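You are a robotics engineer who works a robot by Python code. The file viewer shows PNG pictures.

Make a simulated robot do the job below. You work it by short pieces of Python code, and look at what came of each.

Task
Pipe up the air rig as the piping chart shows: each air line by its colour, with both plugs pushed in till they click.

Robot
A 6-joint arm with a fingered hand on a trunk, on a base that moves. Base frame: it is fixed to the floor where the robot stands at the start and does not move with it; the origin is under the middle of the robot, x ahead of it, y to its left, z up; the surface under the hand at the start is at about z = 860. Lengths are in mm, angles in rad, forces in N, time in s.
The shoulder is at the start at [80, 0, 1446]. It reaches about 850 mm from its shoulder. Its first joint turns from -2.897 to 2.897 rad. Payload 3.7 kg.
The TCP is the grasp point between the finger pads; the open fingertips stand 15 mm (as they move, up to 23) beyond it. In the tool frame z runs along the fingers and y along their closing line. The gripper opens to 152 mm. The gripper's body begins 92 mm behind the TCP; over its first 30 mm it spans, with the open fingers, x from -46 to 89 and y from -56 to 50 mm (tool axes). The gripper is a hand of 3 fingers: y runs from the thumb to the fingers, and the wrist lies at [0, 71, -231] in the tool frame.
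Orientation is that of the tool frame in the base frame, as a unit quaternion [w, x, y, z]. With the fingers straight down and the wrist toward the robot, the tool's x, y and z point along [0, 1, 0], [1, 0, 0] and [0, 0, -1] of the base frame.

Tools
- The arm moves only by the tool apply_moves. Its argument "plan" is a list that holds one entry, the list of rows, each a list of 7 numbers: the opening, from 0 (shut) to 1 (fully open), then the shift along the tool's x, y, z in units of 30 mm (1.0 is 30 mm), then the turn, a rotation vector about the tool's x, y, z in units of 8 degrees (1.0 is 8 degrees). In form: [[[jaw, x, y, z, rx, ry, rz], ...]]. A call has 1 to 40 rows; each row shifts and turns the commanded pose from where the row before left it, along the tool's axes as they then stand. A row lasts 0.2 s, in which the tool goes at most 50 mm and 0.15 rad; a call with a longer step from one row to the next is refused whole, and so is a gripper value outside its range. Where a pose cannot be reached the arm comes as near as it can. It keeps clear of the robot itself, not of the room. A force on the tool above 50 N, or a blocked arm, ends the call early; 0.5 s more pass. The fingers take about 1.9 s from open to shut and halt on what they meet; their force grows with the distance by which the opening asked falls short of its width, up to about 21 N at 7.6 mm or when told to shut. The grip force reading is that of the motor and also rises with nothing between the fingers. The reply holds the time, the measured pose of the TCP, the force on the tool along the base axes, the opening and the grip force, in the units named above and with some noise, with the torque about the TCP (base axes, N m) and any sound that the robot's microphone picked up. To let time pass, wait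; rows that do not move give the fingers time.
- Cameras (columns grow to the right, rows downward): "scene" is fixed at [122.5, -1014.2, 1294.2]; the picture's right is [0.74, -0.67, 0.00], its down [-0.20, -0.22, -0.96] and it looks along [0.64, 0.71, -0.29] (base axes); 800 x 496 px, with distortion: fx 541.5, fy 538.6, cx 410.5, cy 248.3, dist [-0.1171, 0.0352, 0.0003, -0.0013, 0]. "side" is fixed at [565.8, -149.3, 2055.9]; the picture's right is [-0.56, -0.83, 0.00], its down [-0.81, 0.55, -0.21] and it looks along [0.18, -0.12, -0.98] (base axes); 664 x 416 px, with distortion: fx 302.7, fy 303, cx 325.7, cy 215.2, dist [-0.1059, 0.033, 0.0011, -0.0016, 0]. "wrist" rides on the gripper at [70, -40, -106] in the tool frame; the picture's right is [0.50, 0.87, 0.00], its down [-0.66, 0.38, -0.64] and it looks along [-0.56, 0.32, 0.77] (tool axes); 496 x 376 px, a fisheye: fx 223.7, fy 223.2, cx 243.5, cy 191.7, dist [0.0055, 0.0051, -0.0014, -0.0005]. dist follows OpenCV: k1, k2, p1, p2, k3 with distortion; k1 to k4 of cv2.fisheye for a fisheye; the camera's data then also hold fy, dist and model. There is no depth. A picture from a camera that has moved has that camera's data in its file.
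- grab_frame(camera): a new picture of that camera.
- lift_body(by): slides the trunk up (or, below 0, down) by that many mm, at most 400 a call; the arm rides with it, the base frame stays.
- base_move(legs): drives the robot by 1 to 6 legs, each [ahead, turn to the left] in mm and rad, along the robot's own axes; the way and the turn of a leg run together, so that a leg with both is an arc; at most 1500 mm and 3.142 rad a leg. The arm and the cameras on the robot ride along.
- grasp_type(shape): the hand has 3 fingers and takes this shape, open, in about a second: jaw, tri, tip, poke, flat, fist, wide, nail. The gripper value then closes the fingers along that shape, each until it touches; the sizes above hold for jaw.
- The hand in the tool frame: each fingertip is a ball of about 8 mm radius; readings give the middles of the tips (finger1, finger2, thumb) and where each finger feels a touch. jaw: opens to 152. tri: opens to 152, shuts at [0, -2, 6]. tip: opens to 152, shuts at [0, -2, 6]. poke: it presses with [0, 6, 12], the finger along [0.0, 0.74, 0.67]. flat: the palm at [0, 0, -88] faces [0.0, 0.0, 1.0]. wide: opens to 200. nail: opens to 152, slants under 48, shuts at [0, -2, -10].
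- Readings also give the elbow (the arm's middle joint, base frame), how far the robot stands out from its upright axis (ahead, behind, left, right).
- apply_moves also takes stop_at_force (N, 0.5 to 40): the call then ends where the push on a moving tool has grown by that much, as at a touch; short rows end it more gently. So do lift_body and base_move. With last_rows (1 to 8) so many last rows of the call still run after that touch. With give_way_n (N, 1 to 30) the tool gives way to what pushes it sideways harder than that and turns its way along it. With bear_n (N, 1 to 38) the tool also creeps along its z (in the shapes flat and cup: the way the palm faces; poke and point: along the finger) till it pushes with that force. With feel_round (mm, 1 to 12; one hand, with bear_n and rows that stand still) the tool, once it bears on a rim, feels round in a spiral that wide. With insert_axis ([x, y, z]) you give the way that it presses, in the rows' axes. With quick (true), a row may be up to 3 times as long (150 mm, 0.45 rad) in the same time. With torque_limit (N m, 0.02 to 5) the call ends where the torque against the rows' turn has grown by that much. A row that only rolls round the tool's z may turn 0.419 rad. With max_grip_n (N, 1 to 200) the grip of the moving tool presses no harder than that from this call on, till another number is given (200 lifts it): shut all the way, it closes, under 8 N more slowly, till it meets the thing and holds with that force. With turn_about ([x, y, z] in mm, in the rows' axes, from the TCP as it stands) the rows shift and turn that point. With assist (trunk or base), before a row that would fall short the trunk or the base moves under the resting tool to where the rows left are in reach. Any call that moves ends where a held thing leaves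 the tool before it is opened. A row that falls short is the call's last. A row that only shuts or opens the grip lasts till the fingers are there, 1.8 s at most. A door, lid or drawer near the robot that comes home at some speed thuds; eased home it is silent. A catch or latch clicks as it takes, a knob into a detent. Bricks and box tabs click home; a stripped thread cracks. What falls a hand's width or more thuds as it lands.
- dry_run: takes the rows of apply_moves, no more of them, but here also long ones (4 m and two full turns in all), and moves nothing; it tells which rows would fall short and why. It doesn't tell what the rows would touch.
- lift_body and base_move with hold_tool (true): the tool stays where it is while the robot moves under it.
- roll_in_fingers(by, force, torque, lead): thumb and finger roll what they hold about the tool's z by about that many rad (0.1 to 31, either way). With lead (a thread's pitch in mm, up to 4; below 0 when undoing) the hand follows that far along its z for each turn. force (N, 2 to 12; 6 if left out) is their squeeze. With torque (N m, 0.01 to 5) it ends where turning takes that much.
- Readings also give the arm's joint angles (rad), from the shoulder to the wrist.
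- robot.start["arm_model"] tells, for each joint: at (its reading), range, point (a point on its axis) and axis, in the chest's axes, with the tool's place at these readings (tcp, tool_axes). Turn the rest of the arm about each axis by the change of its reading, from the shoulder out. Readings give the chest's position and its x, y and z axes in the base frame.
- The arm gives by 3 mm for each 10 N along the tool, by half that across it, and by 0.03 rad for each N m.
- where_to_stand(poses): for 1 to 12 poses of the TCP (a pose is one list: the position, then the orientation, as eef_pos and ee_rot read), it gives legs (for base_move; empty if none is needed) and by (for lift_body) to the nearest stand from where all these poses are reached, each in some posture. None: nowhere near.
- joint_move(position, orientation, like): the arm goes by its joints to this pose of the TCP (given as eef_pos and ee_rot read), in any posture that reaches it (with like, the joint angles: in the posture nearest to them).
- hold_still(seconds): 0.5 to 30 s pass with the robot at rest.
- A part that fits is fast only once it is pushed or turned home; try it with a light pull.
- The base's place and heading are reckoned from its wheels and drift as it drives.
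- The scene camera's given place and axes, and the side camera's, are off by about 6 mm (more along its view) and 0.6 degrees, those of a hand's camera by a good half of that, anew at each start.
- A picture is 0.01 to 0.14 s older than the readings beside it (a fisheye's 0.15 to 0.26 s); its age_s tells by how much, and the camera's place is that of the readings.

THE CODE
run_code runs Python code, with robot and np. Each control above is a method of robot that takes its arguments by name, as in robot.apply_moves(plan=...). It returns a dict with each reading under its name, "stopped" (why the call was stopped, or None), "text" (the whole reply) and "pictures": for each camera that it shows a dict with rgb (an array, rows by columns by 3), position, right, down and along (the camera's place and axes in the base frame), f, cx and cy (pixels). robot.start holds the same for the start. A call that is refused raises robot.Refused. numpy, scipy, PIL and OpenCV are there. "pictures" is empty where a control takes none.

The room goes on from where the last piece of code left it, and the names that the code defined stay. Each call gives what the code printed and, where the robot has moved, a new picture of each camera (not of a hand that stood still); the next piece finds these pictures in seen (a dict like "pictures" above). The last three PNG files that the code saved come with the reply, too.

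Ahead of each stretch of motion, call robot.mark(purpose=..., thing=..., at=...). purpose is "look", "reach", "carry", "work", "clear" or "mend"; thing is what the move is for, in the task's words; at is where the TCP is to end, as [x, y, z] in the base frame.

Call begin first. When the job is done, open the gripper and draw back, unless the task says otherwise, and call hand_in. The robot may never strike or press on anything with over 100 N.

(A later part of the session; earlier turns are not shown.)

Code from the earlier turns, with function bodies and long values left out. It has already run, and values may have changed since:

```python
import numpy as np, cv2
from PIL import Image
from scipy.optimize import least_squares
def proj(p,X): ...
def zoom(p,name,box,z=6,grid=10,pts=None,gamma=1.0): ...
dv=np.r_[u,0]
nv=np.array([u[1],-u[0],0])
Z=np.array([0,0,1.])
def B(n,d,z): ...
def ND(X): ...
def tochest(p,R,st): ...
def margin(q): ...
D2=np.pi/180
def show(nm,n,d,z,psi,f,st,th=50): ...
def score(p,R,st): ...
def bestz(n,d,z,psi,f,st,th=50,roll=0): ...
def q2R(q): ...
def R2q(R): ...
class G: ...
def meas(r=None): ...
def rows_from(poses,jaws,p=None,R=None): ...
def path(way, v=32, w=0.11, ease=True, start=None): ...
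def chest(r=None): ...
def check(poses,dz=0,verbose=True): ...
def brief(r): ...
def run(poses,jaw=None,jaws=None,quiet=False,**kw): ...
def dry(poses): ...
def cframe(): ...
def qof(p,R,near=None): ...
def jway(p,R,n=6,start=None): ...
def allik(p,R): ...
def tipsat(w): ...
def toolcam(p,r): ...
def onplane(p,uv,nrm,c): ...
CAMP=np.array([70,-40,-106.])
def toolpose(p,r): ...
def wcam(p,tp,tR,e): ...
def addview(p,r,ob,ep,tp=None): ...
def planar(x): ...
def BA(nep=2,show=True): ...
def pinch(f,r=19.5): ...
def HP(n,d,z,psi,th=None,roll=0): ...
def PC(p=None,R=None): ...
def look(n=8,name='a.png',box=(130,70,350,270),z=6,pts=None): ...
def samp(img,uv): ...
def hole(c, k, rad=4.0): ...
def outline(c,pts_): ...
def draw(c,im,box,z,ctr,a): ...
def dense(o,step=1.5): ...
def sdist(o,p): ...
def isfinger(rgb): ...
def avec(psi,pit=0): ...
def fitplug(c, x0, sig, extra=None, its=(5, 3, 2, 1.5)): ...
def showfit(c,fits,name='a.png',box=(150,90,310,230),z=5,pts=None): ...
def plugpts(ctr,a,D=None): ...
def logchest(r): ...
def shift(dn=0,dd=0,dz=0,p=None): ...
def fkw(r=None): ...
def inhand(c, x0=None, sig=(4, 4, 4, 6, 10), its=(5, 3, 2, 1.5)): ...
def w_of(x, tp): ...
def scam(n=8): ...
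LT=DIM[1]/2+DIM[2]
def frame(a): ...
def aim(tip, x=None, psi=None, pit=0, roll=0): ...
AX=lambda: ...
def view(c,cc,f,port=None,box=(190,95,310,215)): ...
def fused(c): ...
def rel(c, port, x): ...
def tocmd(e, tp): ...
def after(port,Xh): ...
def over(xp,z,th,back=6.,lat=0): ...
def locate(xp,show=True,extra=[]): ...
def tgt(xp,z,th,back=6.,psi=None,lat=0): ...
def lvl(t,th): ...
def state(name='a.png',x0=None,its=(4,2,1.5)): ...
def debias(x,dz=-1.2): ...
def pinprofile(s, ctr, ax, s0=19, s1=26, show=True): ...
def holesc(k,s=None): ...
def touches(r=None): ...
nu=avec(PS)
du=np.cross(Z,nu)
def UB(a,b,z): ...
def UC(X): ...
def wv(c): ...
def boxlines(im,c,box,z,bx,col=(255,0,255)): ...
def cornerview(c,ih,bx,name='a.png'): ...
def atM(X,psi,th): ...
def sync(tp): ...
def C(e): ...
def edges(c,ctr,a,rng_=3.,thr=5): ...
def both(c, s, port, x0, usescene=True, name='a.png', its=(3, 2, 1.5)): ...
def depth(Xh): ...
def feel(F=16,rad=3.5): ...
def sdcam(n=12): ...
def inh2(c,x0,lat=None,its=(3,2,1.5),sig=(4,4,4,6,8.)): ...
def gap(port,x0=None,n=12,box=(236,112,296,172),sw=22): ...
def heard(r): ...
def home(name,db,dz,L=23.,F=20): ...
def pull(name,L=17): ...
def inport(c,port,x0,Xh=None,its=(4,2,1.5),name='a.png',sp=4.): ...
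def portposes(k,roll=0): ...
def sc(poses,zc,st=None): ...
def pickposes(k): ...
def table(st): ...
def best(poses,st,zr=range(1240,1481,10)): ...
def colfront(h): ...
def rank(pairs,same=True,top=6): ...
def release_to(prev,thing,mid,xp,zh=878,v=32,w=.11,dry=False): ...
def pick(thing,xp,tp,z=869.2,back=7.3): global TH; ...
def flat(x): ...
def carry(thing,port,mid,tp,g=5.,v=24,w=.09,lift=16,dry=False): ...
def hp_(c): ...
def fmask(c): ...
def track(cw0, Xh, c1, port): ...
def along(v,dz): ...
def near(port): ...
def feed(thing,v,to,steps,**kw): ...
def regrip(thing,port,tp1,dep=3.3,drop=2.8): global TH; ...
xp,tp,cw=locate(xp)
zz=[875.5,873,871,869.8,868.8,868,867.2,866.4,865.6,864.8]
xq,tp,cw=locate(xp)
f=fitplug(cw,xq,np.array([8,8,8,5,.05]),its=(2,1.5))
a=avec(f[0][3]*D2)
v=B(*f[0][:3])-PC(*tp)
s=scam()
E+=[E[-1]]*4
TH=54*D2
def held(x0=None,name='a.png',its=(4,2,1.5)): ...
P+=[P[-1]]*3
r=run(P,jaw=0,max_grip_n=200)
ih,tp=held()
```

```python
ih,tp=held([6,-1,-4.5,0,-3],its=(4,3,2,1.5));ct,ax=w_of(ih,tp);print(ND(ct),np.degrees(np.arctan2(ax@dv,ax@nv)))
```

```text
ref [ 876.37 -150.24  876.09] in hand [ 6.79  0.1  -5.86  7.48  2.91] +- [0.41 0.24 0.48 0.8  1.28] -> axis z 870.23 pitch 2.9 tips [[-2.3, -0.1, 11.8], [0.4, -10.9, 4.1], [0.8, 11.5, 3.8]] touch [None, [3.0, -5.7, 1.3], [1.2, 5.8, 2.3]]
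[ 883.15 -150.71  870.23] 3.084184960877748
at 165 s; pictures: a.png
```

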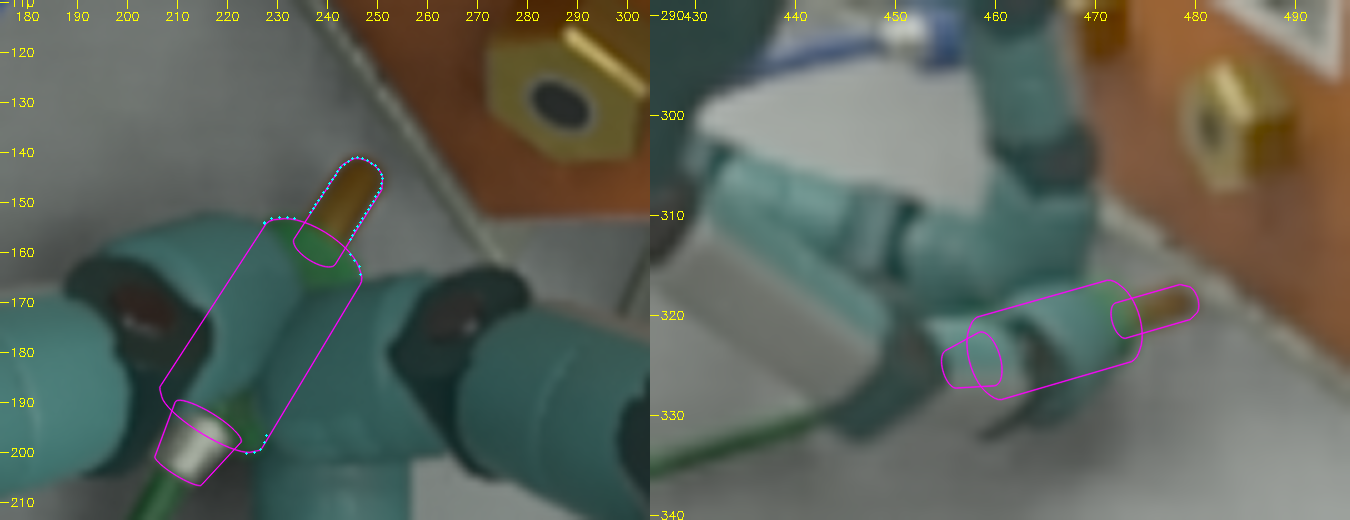

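```python
sync(tp);xq=np.array([883.2,-150.9,G.zp,0.5,0])
robot.mark(purpose='mend',thing='green plug',at=list(map(float,tgt(xq,866.5,54,6.3,lat=1.07)[0])))
E=[shift(0,0,-3),shift(0,0,-3.5)]+[C(tgt(xq,z,54,6.3,lat=1.07)) for z in(871.5,870,868.3,867,866.2,865.7)];E+=[E[-1]]*4
r=run(E[:2],jaws=[0,25/152],quiet=True)
r=run(E[2:],jaws=[25/152]*2+[21.7/152]*2+[0]*6,max_grip_n=6)
ih,tp=held([6.3,-1,-.7,0,0])
```

```text
t 168.4 stop None ND [ 878.04 -151.93  880.5 ] err [ 1.74 -1.94  2.06] 0.008 F [0.32 1.26 2.8 ] w 13.9 6.5 tips [[6.6, 4.0, 5.4], [-15.0, 7.5, 6.7], [0.1, -15.2, 6.9]] q [0.281, 0.323, 0.0, 1.035, 0.808, -1.262, 0.096] chest z 1444.4
   > mean force: [0.62, 0.21, 3.31]
   > touch: [[4.3, 2.8, 13.0], [-11.7, 2.9, 6.3], [-4.0, -11.3, 6.5]]
   > joints allow a turn about the tool's z of: [2.269, -3.491]
ref [ 878.12 -151.12  868.78] in hand [ 5.87 -1.64 -1.1  -1.96 -2.2 ] +- [0.43 0.29 0.44 0.69 1.07] -> axis z 867.71 pitch -1.9 tips [[9.8, -0.2, 14.5], [0.9, -14.0, 0.0], [2.0, 13.2, 1.3]] touch [[14.4, -0.3, 7.9], [0.9, -8.4, 0.7], [0.8, 7.8, 0.2]]
at 168 s; pictures: scene, wrist, side, a.png
```

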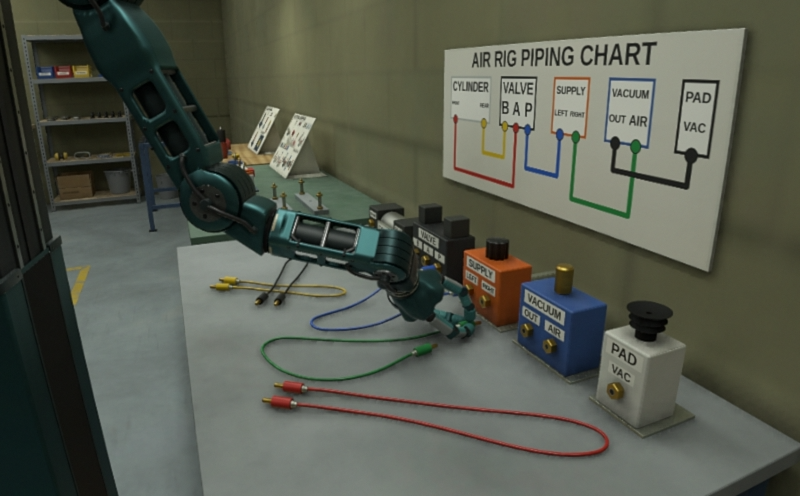

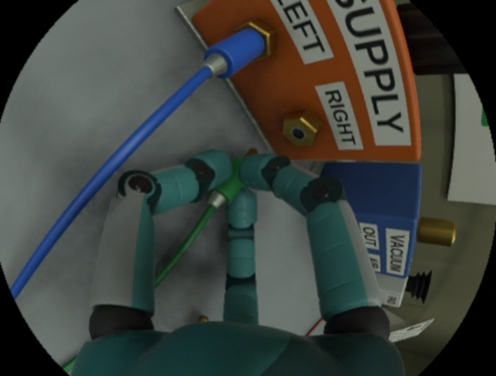

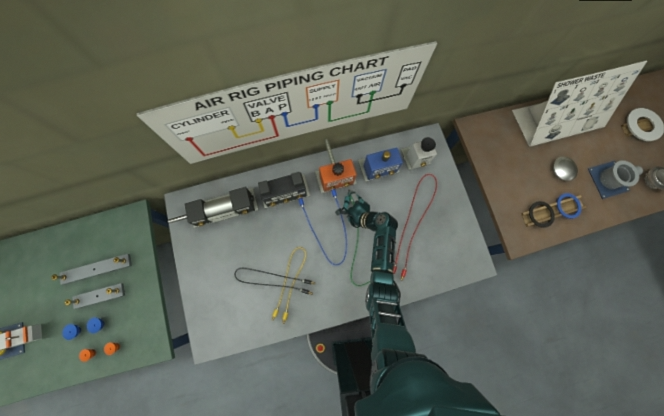

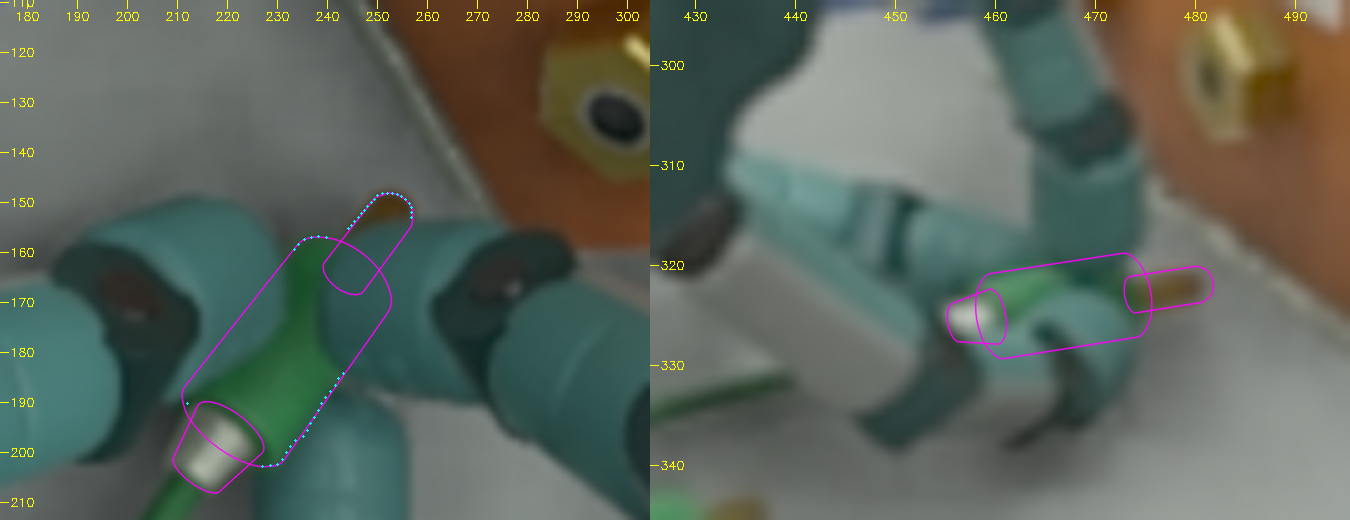

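```python
def flat(x):
    y=x.copy();y[3]-=.62*y[4];y[4]=0;return y
G.pb=ih[4];G.ih=flat(ih);G.ih[2]-=.4;print(G.ih)
X=G.X['RIGHT'];o=G.p-tp[0]+Z*1.2
e=aim(X-AX()*5);e1=aim(X-AX()*10-Z*8)
way=[(G.p+B(-3,.5,10),G.R)]+[(p+o,R) for p,R in(e1,e)]
P=path(way,v=9,w=.05);P+=[P[-1]];check(P)
robot.mark(purpose='carry',thing='green plug to SUPPLY RIGHT',at=list(map(float,e[0])))
r=run(P)
ih,Xh,tp=gap('RIGHT',box=(225,115,290,180))
c,s,cw,ct,ax,Xh,tp=G.last
print(pinprofile(s,ct+G.X['RIGHT']-Xh,ax,19,26),[lvl(t,54).round(1).tolist() for t in r['fingertips']])
```

```text
[ 5.87 -1.64 -1.5  -0.59  0.  ]
rows 9 min margin 0.62 min elbow z 1123.0 max dq 0.05 end [   0.26    0.27    1.27    0.77   -1.38    0.24    0.62 1124.53]
t 170.7 stop None ND [ 876.44 -143.29  915.4 ] err [ 1.22 -1.11 -1.1 ] 0.003 F [-0.32 -0.63 -0.7 ] w 13.9 4.3 tips [[6.0, 2.8, 5.5], [-14.5, 8.4, 5.5], [-1.0, -15.1, 4.4]] q [0.265, 0.272, 0.0, 1.255, 0.773, -1.381, 0.23] chest z 1446.4
   > touch: [[0.5, 1.2, 9.1], [-12.1, 2.7, 5.4], [-4.5, -10.3, 6.5]]
   > joints allow a turn about the tool's z of: [2.269, -3.316]
hole [-0.75 -0.25] 154 Xh-map [-0.24 -0.58  0.  ] 
ih [ 5.38 -2.04 -2.43 -0.37 -2.8 ] [0.35 0.27 0.43 0.66 0.92] f1 [ 9.2   0.58 13.52] 
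tip-hole [-7.05  1.46 -4.03] yaw,pitch [ 0.3 -2.9] z of 3 readings [915.9 915.4 914.7]
lower edge -> centre 0.34 chroma centre -0.49
(np.float64(0.3424766029463253), np.float64(-0.4923514992482805)) [[9.2, 0.6, 13.5], [0.4, -14.5, 1.4], [-0.5, 12.6, 2.0]]
at 171 s; pictures: scene, wrist, side, a.png
```

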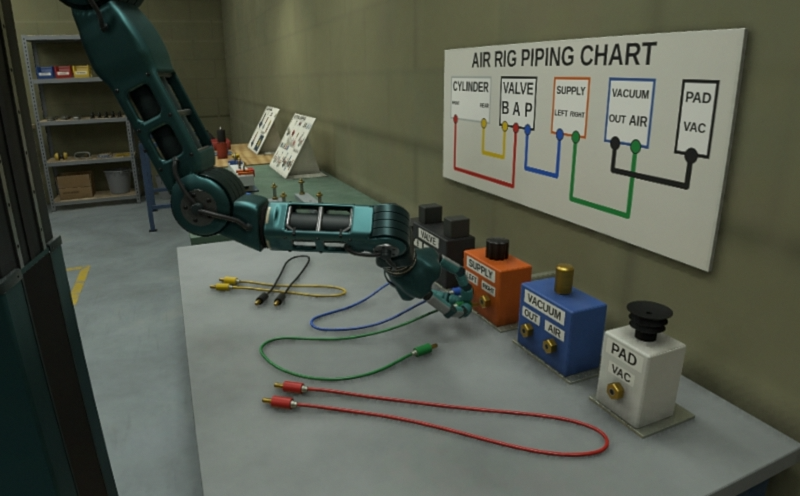

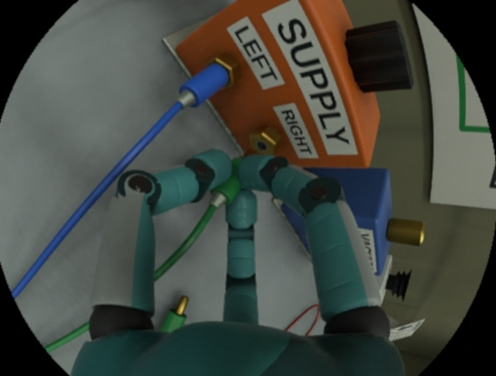

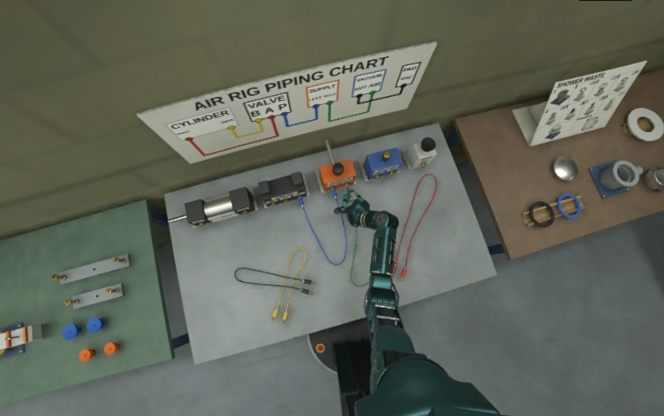

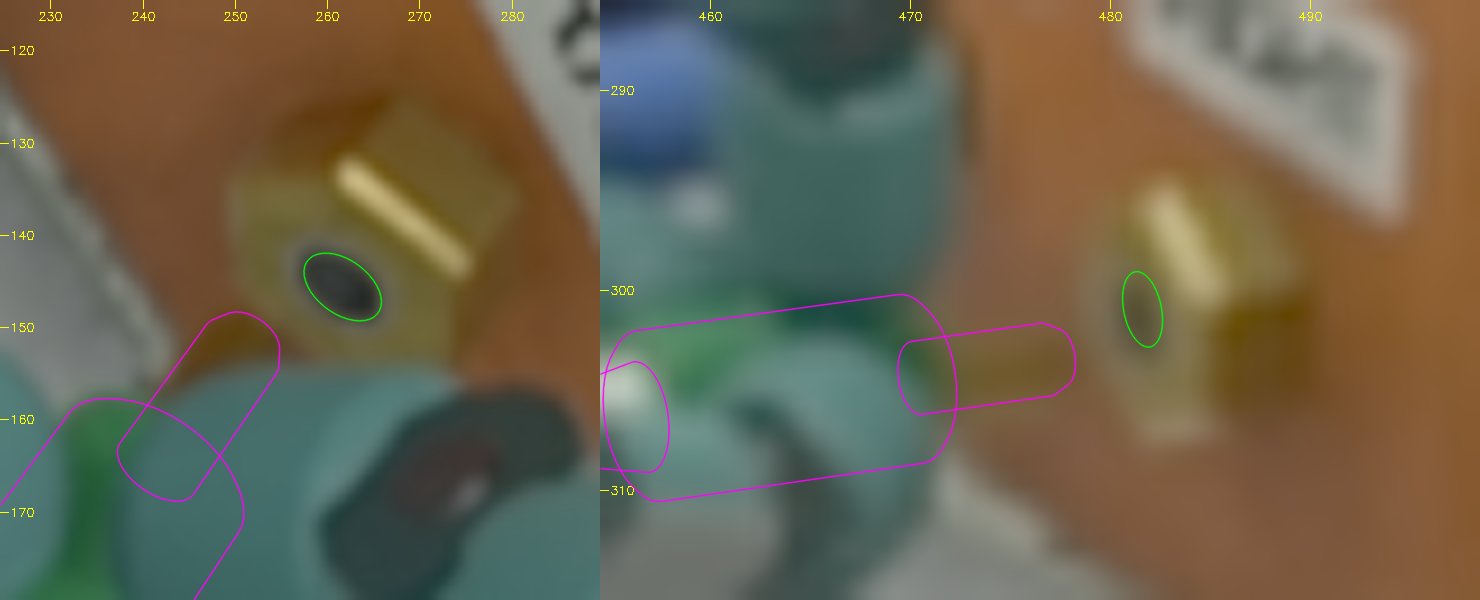

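```python
def along(dz): 
    c_=ND(HP(0,0,0,0)[0]+HP(0,0,0,0)[1]@CAMP);d=np.array([37,-1,-3])-c_;return d/d[2]*dz
def near(port,name='a.png'):
    cw0,Xh,ih0,tp0=G.ref;c1=look(12,name=None);tp1=track(cw0,Xh,c1,port)
    cw1=wcam(c1['raw'],*tp1,G.we);cc=wcam(c1['raw'],*HP(0,0,0,0),G.we);x=G.ihn.copy();latp=lambda y:y[1]-y[0]*np.tan(y[3]*D2)
    for rg in(3,2,1.5):
        ct,ax=w_of(x,tp1);dep=(ct+ax*LT-Xh)@nu+G.corr[0];a=avec(x[3]*D2,x[4]*D2);E=edges(cc,B(*x[:3]),a,rg)
        if dep>-2.5 and len(E[1]):
            u0,u1=proj(cc,np.array([B(*x[:3]),B(*x[:3])+a*(LT-max(dep,0)-4.5)]));e=(u1-u0)/np.linalg.norm(u1-u0);E[1]=E[1][(E[1]-u1)@e<0]
        def res(y):
            b,p,_=plugpts(B(*y[:3]),avec(y[3]*D2,y[4]*D2));r=np.concatenate([sdist(outline(cc,b),E[0]),sdist(outline(cc,p),E[1]) if len(E[1]) else []])/.5
            return np.r_[np.sign(r)*np.sqrt(2*np.log1p(r*r/2))*.6,(y-ih0)/[3,3,3,.7,3],(latp(y)-latp(ih0))/.15]
        x=least_squares(res,x).x
    G.ihn=x;ct,ax=w_of(x,tp1);v=UC(ct+ax*LT)-UC(Xh)+G.corr
    print('tip-hole',v.round(2),'shift in hand',(x-ih0).round(2),'F',ND(np.array(G.r['force'])),'w',G.r['grip_width'],G.r['grip_force'],[lvl(t,TH/D2).round(1).tolist() for t in G.r['fingertips']])
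    box=np.array((200,115,295,210));z=600/95;a=showfit(cc,[(x,E,0)],None,tuple(box),z)
    t=np.linspace(0,2*np.pi,40);ring=lambda X_,r:X_+r*(np.outer(np.cos(t),du)+np.outer(np.sin(t),Z))
    cv2.polylines(a,[((proj(cw1,ring(Xh,3.5))-box[:2]+.5)*z*16).astype(np.int32)],True,(0,255,0),1,cv2.LINE_AA,4)
    s=scam();X=G.X[port];u=proj(s,X-AX()*8)[0].astype(int);b=np.array([u[0]-18,u[1]-15,u[0]+18,u[1]+15]);im=zoom(s,None,b,20,gamma=.55)
    Image.fromarray(np.hstack([a[:600],im[:len(a)]])).save(name);return v,tp1
def setref(ih,dz):
    c,s,cw,ct,ax,Xh,tp=G.last;G.ref=(cw,Xh,ih.copy(),tp);G.ihn=ih.copy();G.corr=along(dz);v=UC(ct+ax*LT)-UC(Xh)+G.corr;print('tip-hole used',v);return v
v=setref(ih,.5)
r=feed('green plug into SUPPLY RIGHT',v,-1.7,4)
v,tp1=near('RIGHT')
```

```text
tip-hole used [-7.5   1.78 -3.53]
track 6431 corr [ 0.59  0.55 -0.48  0.05  0.02  0.01] rms 0.016 of 0.209
tip-hole [-0.66  0.9   0.62] shift in hand [-0.11  0.    0.09 -0.01  0.86] F [ 0.38  0.13 -0.2 ] w 13.9 4.2 [[9.2, 0.6, 13.5], [0.4, -14.5, 1.4], [-0.5, 12.6, 2.0]]
at 172 s; pictures: scene, wrist, side, a.png
```

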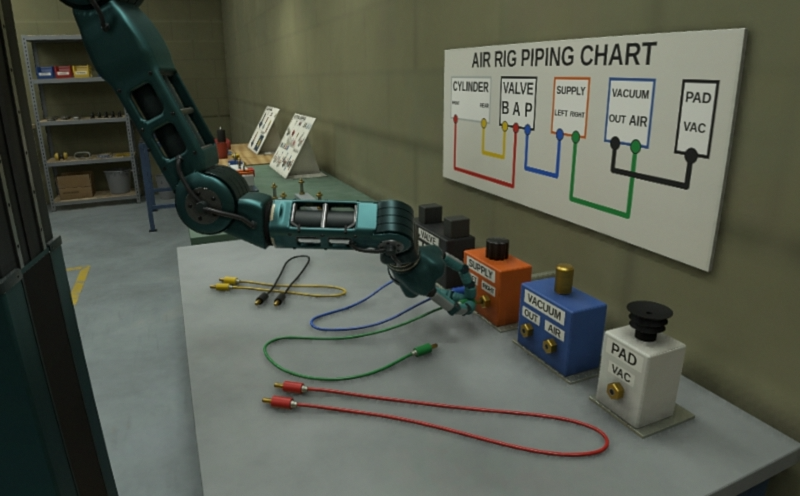

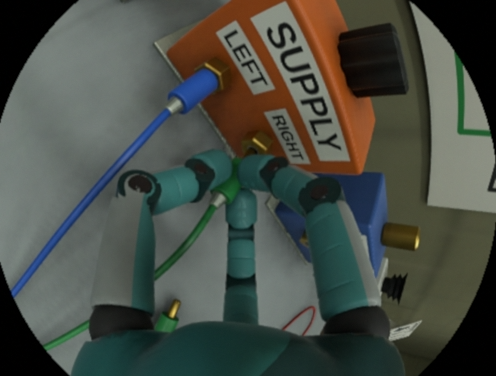

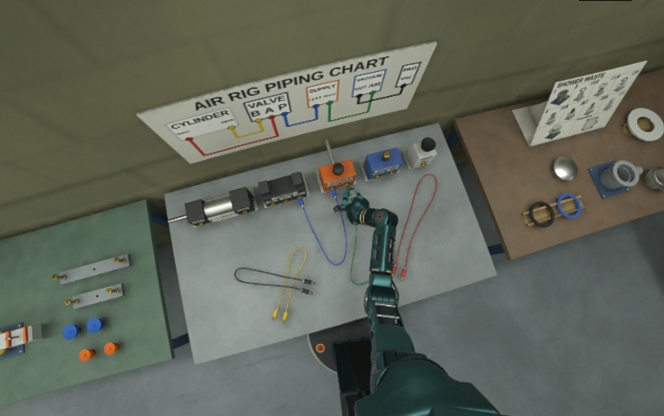

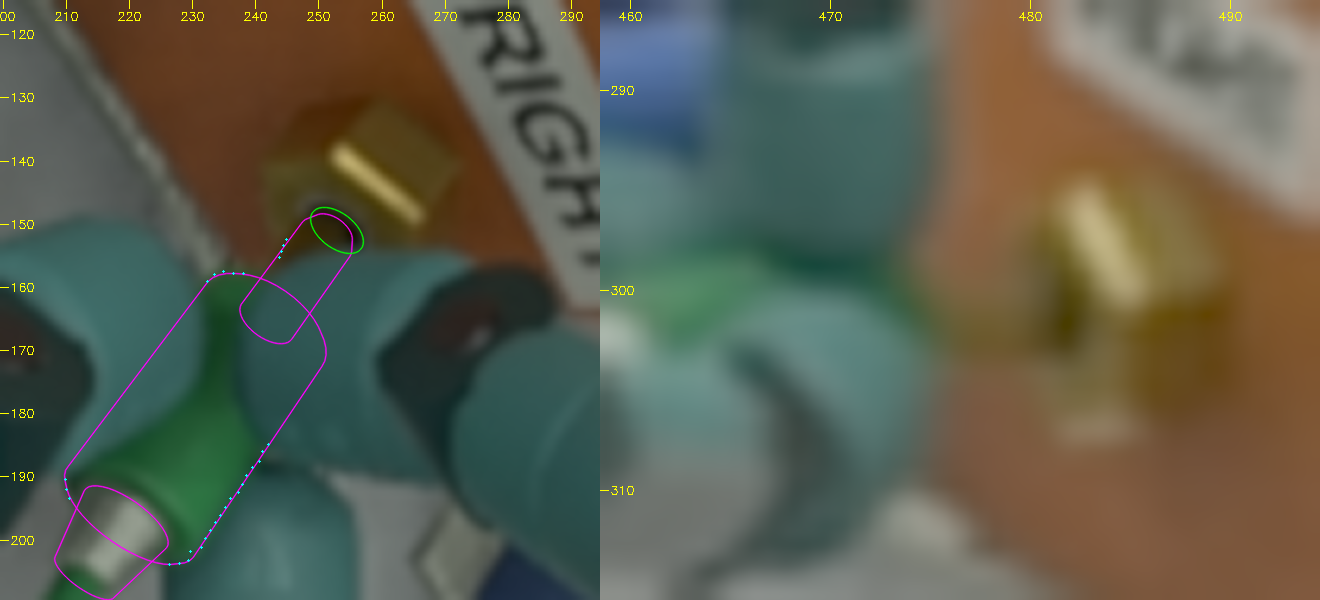

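```python
r=feed('green plug into SUPPLY RIGHT',v*[1,.75,.3],5,6,stop_at_force=3);print(r['stopped'])
v,tp1=near('RIGHT')
```

```text
stopped in row 6: the force on the tool changed by as much as was asked; the commanded pose now lies on the row's line, as far along as the tool got
track 6173 corr [-0.51  0.09 -0.42  0.04  0.06  0.05] rms 0.016 of 0.211
tip-hole [ 1.25  0.26 -0.12] shift in hand [-0.47  0.02  0.01  0.13 -1.11] F [-0.31  0.95 -0.4 ] w 14.8 5.3 [[9.2, 0.6, 13.5], [0.4, -14.5, 1.4], [-0.5, 12.6, 2.0]]
at 174 s; pictures: scene, wrist, side, a.png
```

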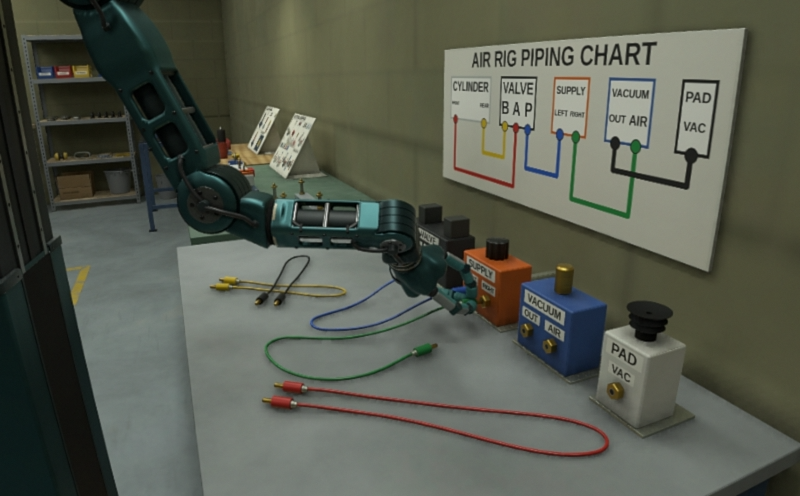

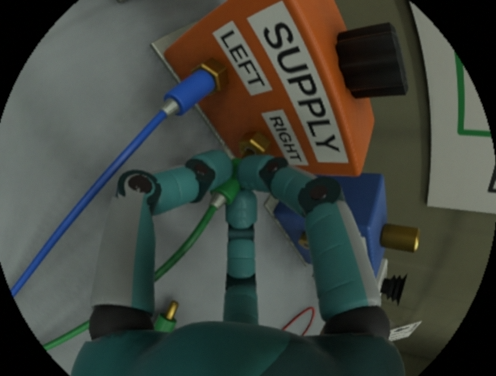

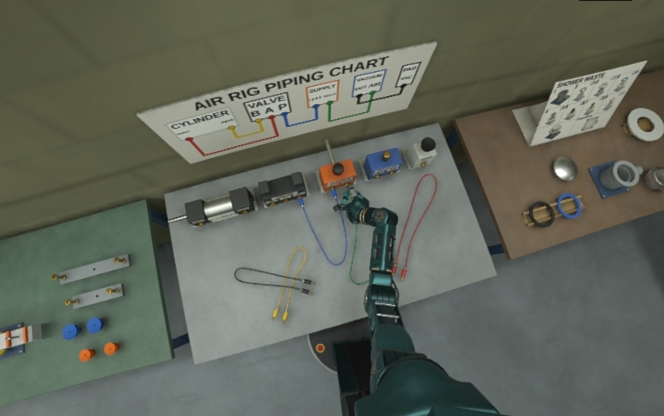

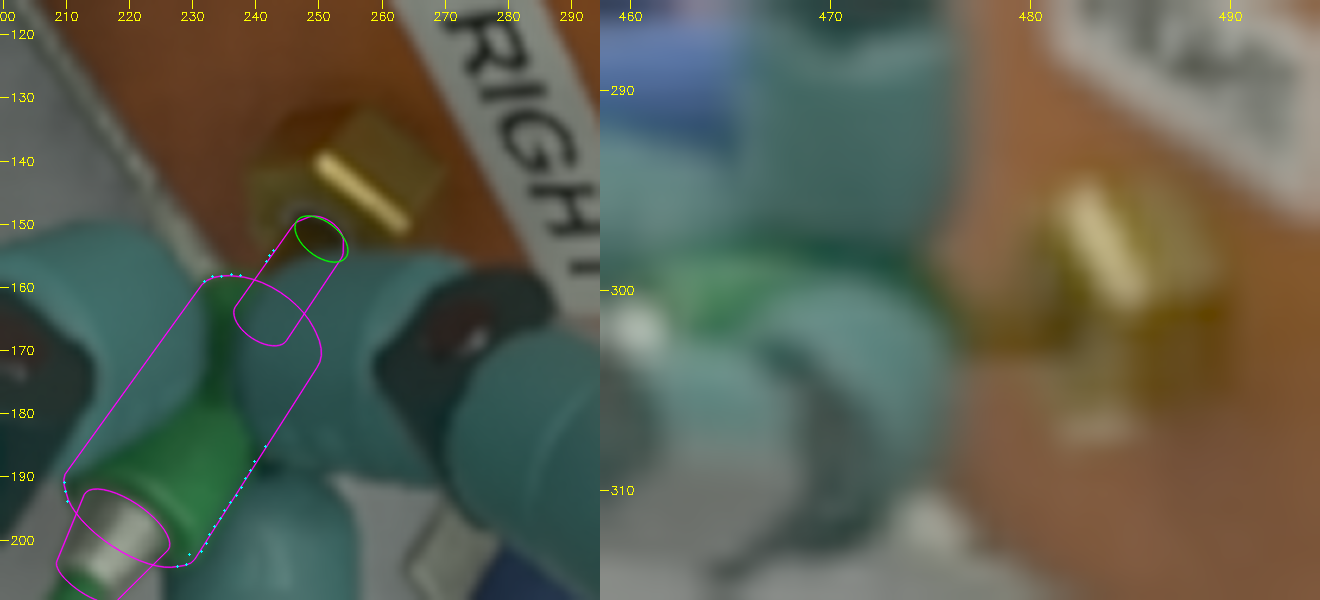

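```python
p0=G.p.copy()
S=[(0.3,-.4,-.5),(1,-.7,-.9),(2,-.7,-.9),(2.8,-.8,-1.),(3.6,-.7,-.9),(4.3,-.7,-.9),(5,-.7,-.9)]
r=run([(p0+AX()*a+du*b+Z*z,G.R) for a,b,z in S]+[(p0+AX()*5-du*.7-Z*.9,G.R)]*2,stop_at_force=4.5)
v,tp1=near('RIGHT')
```

```text
t 176.1 stop None ND [ 888.8  -147.21  918.3 ] err [-2.35 -1.62 -1.  ] 0.003 F [-2.15  0.45  2.1 ] w 13.7 6.3 tips [[6.0, 2.8, 5.5], [-13.9, 7.6, 4.4], [0.0, -14.7, 6.3]] q [0.257, 0.316, 0.0, 1.201, 0.766, -1.365, 0.229] chest z 1444.6
   > mean force: [-1.91, 1.43, 1.4]
   > touch: [[1.5, 1.8, 12.8], [-12.6, 3.1, 5.2], [-4.2, -10.0, 5.7]]
   > joints allow a turn about the tool's z of: [2.269, -3.316]
track 6170 corr [-0.58  1.04 -0.38  0.05  0.08  0.04] rms 0.019 of 0.211
tip-hole [ 4.43 -1.05 -1.5 ] shift in hand [-0.35  0.04  0.01  0.21  0.03] F [-2.15  0.45  2.1 ] w 13.7 6.3 [[9.2, 0.6, 13.5], [-0.4, -13.5, 2.2], [1.7, 12.7, 1.8]]
at 176 s; pictures: scene, wrist, side, a.png
```

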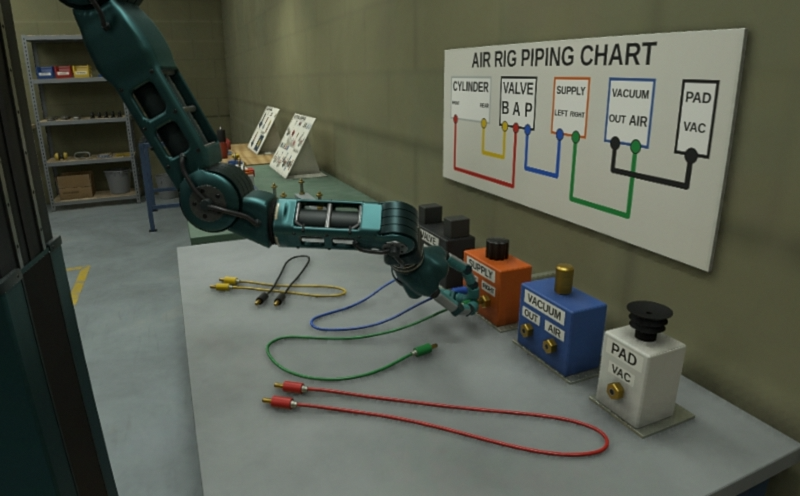

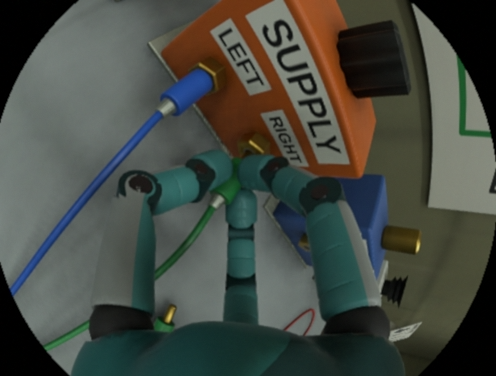

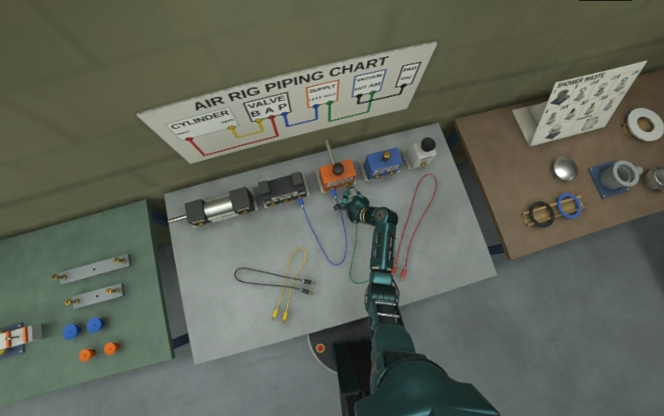

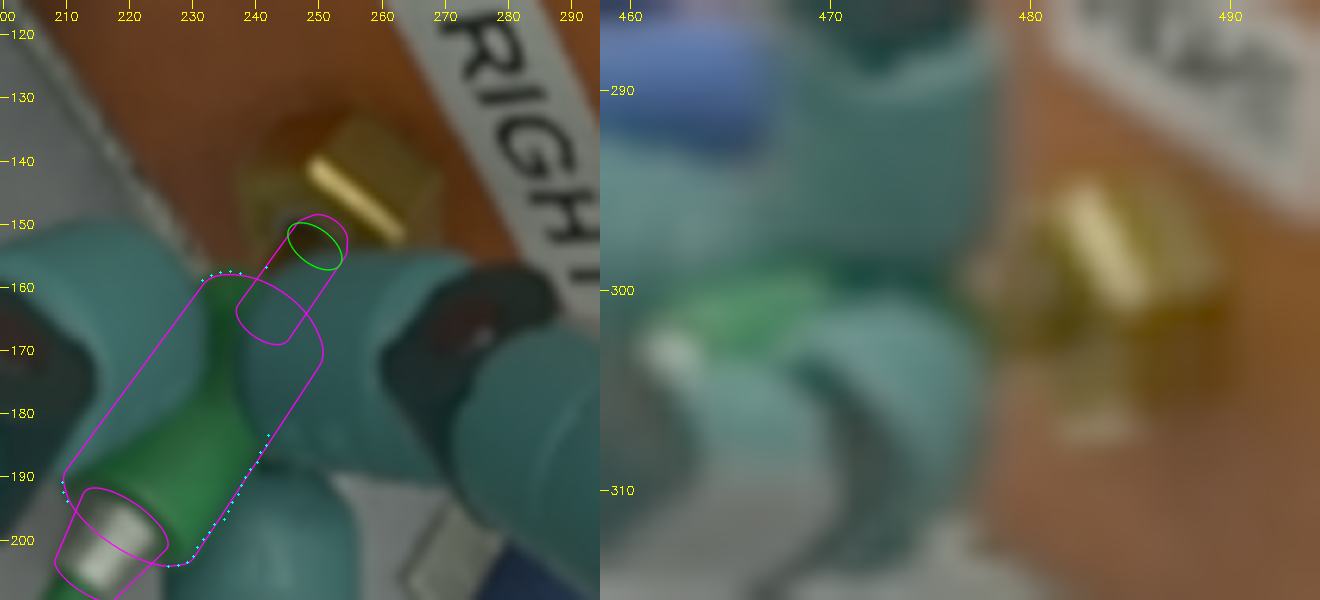

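```python
p0=G.p.copy()
P=[(p0+AX()*a+(du*.4+Z*.5)*min(1,a/2),G.R) for a in np.arange(1,7.1,1)]
r=run(P+[P[-1]]*2,stop_at_force=4)
v,tp1=near('RIGHT')
```

```text
t 178.0 stop stopped in row 7: the force on the tool changed by as much as was asked; the commanded pose now lies on the row's line, as far along as the tool got ND [ 889.59 -145.48  918.1 ] err [-8.56 -0.32 -1.7 ] 0.004 F [-2.97 -0.56  1.2 ] w 13.8 5.9 tips [[5.3, 3.2, 4.7], [-13.9, 7.6, 4.4], [-0.4, -15.1, 5.3]] q [0.251, 0.319, 0.0, 1.197, 0.764, -1.363, 0.234] chest z 1444.6
   > touch: [[1.1, 2.5, 11.4], [-12.2, 3.4, 5.5], [-4.5, -10.4, 6.3]]
   > joints allow a turn about the tool's z of: [2.269, -3.316]
   > stopped in row 7: the force on the tool changed by as much as was asked; the commanded pose now lies on the row's line, as far along as the tool got
track 5891 corr [ 0.5   0.35 -0.09  0.05 -0.01 -0.02] rms 0.02 of 0.213
tip-hole [ 5.82 -0.15  0.01] shift in hand [-1.21  0.01  0.21 -0.05  1.77] F [-2.97 -0.56  1.2 ] w 13.8 5.9 [[8.3, -0.1, 13.7], [-0.4, -13.5, 2.2], [0.5, 12.9, 1.9]]
at 178 s; pictures: scene, wrist, side, a.png
```

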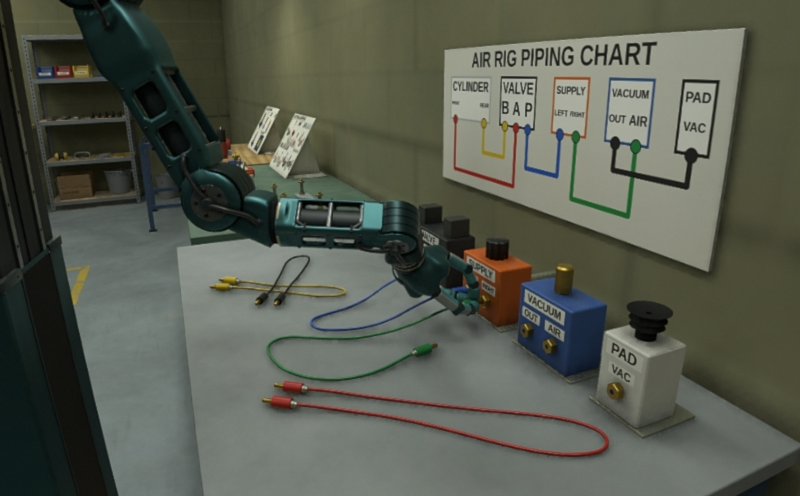

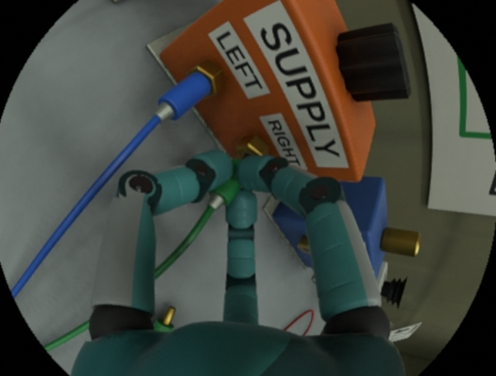

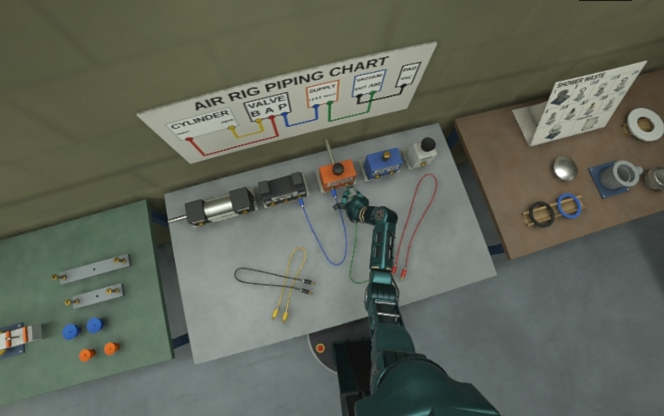

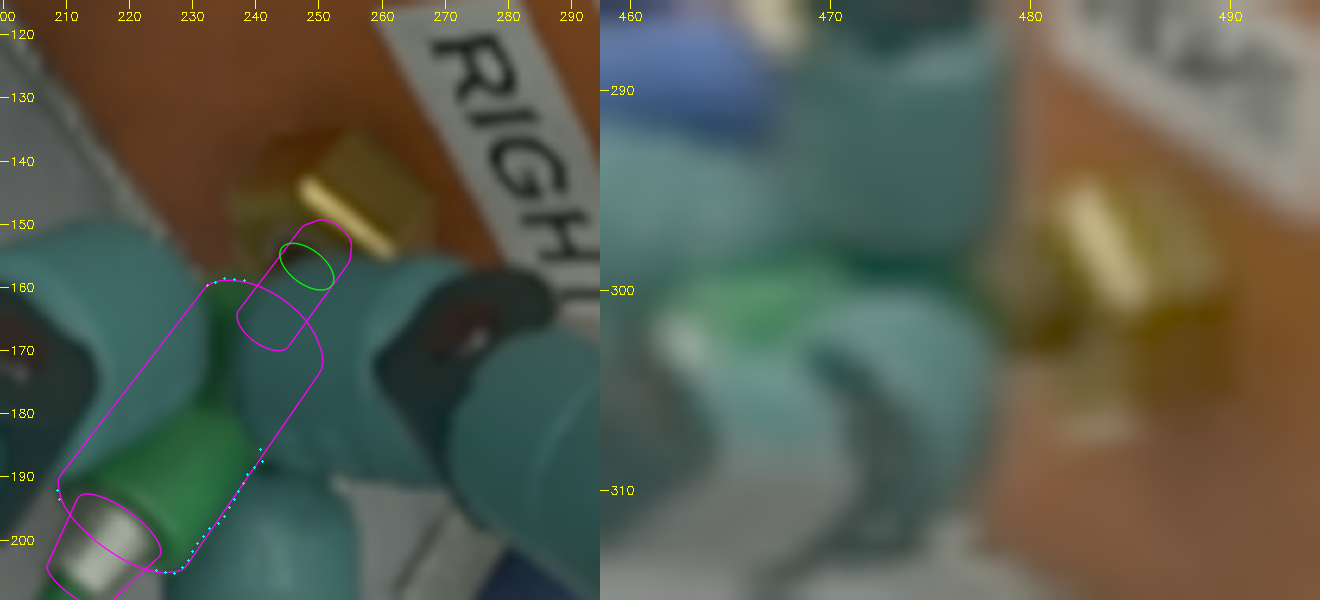

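```python
def home(name,db,dz,L=24.,F=28,n=10,grip=200):
    p0=G.p.copy();m0=meas()[0];o=du*db+Z*dz
    robot.mark(purpose='work',thing=name,at=list(map(float,m0+AX()*11+o)))
    S=[.3]+list(np.linspace(2,L,n))
    r=run([(p0+AX()*s_+o*min(1,(i+1)/2.),G.R) for i,s_ in enumerate(S)],jaw=0,max_grip_n=grip,stop_at_force=F,quiet=True)
    print('push: stop',r['stopped'],heard(r),'F',ND(np.array(r['force'])),'moved',UC(meas()[0])-UC(m0),'cmd-meas',UC(G.p)-UC(meas()[0]),'w',r['grip_width'],r['grip_force'],[lvl(t,TH/D2).round(1).tolist() for t in r['fingertips']])
    return r
r=home('green plug into SUPPLY RIGHT',0,-.8)
v,tp1=near('RIGHT')
```

```text
push: stop None [] F [-12.02  -1.23   7.3 ] moved [19.8  -0.12  3.2 ] cmd-meas [ 4.2   0.12 -4.  ] w 5.3 5.2 [[1.7, -0.8, 9.8], [1.4, -13.7, 1.0], [2.5, 11.1, 2.4]]
track 4512 corr [-1.38  0.84  1.32 -0.04 -0.05 -0.03] rms 0.025 of 0.223
tip-hole [27.68 -0.6   1.19] shift in hand [ 1.85 -0.08 -1.95 -0.55  2.49] F [-12.02  -1.23   7.3 ] w 5.3 5.2 [[1.7, -0.8, 9.8], [1.4, -13.7, 1.0], [2.5, 11.1, 2.4]]
at 181 s; pictures: scene, wrist, side, a.png
```

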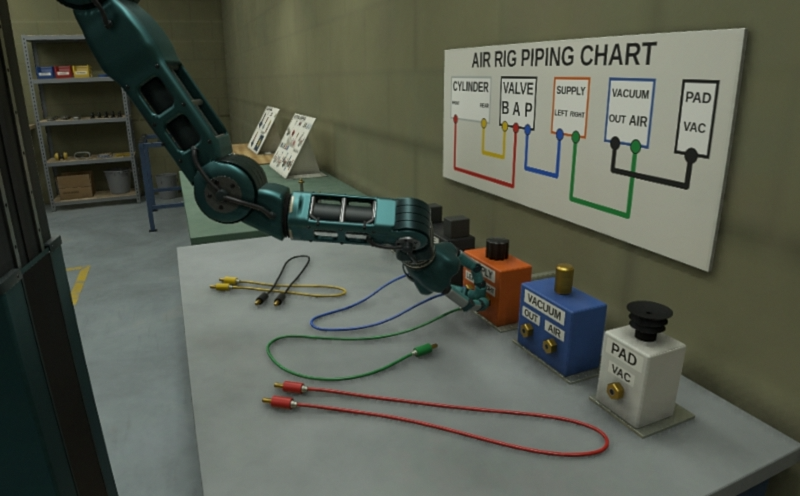

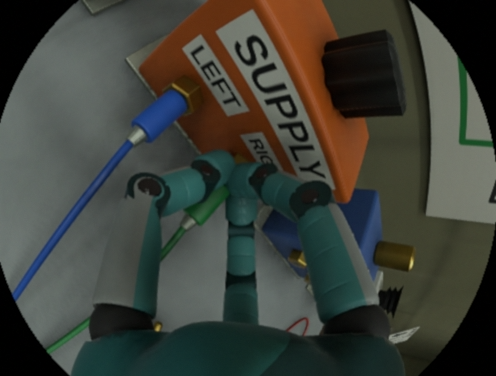

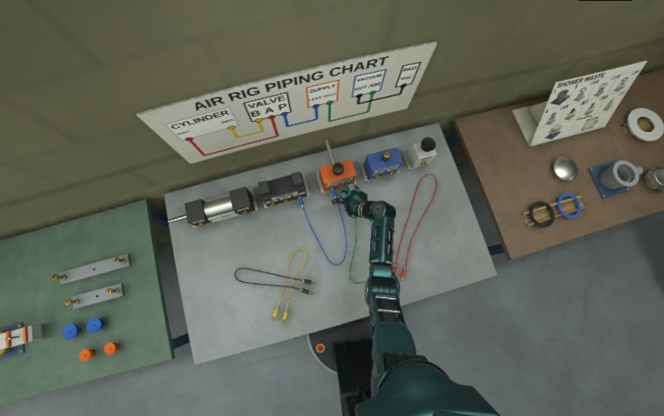

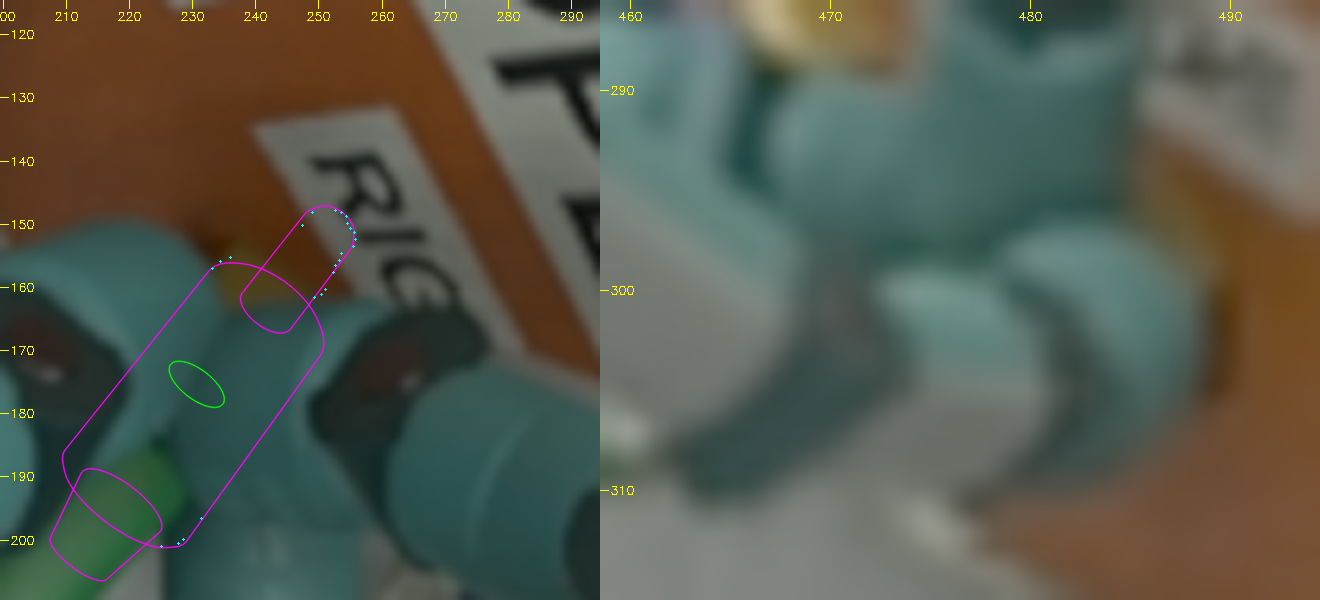

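```python
Xh=G.ref[1];c=look(12,name=None);tp1=track(G.ref[0],Xh,c,'RIGHT')
y,tp=inport(c,'RIGHT',np.r_[ND(Xh-AX()*25.5-Z*4),0,8],Xh,its=(5,3,2,1.5),sp=6)
print('ref-hole',UC(PC(*tp1))-UC(Xh),UC(PC(*tp))-UC(Xh))
zoom(c,'b.png',(165,150,265,250),7,gamma=.6);
```

```text
track 4513 corr [-1.38  0.84  1.32 -0.04 -0.05 -0.03] rms 0.025 of 0.223
plug [ 894.86 -144.49  901.16   -1.1     7.09] centre-hole [-22.85   0.88  -2.98] depth 7.0
ref-hole [-9.15  1.39  5.42] [-7.79  0.54  4.1 ]
at 181 s; pictures: a.png, b.png
```

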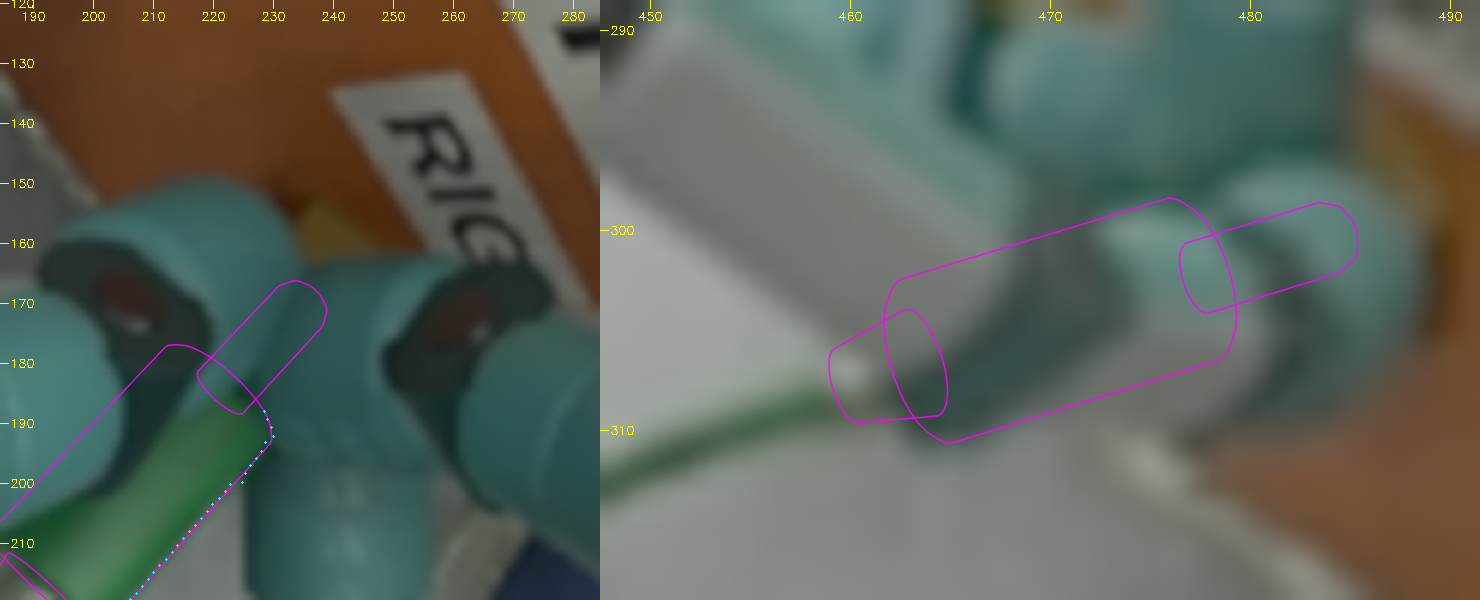

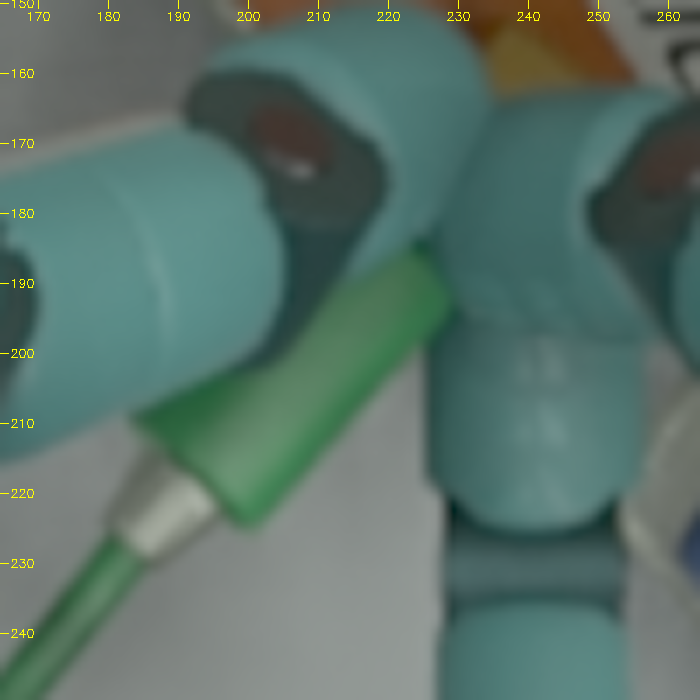

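```python
G.off=B(-1,-.3,0);G.offR=np.eye(3);n1,d1,z1=ND(Xh);n0,d0,z0=n1-28.5,d1+.7,z1-3.4
seq=[(54,n1-11,z1+5.5,12),(54,n1-17,z1+6,20),(55,n1-23,z1+4.5,27),(58,n0+1,z0+2,28),(62,n0,z0-3,27),(67,n0,z0-6.5,25),(72,n0-.3,z0-7.7,22),(76,n0-.6,z0-8,19),(78,n0-.7,z0-8,0)]
P=[C(HP(n,d0,z,G.psi/D2,th)) for th,n,z,w in seq];J=[w/152 for *_,w in seq];P+=[P[-1]]*3;J+=[0]*3;check(P)
robot.mark(purpose='mend',thing='deep grip on the green plug in SUPPLY RIGHT',at=list(map(float,P[-1][0])))
r=run(P,jaws=J,max_grip_n=5);TH=78*D2
print([lvl(t,78).round(1).tolist() for t in r['fingertips']])
c=look(12,name=None);y,tp=inport(c,'RIGHT',np.r_[ND(Xh-AX()*24-Z*2),0,4],Xh);print('ref-hole',UC(PC(*tp))-UC(Xh))
```

```text
rows 12 min margin 0.67 min elbow z 1125.0 max dq 0.16 end [   0.31    0.27    0.88    1.23   -1.02   -0.5     0.84 1125.93]
t 183.3 stop None ND [ 885.64 -144.68  904.9 ] err [1.97 0.18 1.38] 0.004 F [ 0.63 -0.    0.1 ] w 18.0 3.8 tips [[12.9, 6.3, 5.7], [-12.9, 8.0, 4.5], [0.1, -15.2, 5.3]] q [0.318, 0.258, 0.0, 0.892, 1.229, -1.026, -0.499] chest z 1446.2
   > mean force: [-0.79, 0.36, 0.44]
   > touch: [[7.1, 3.6, 7.1], [-6.6, 4.4, 4.5], [-0.7, -7.7, 4.3]]
   > joints allow a turn about the tool's z of: [0.524, -3.142]
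[[4.7, 1.0, 23.6], [-0.9, -13.4, 2.8], [-0.2, 13.2, 2.3]]
plug [ 893.98 -145.39  901.7     0.96    5.67] centre-hole [-23.73  -0.01  -2.43] depth 6.2
ref-hole [-28.37   0.98 -11.16]
at 183 s; pictures: scene, wrist, side, a.png
```

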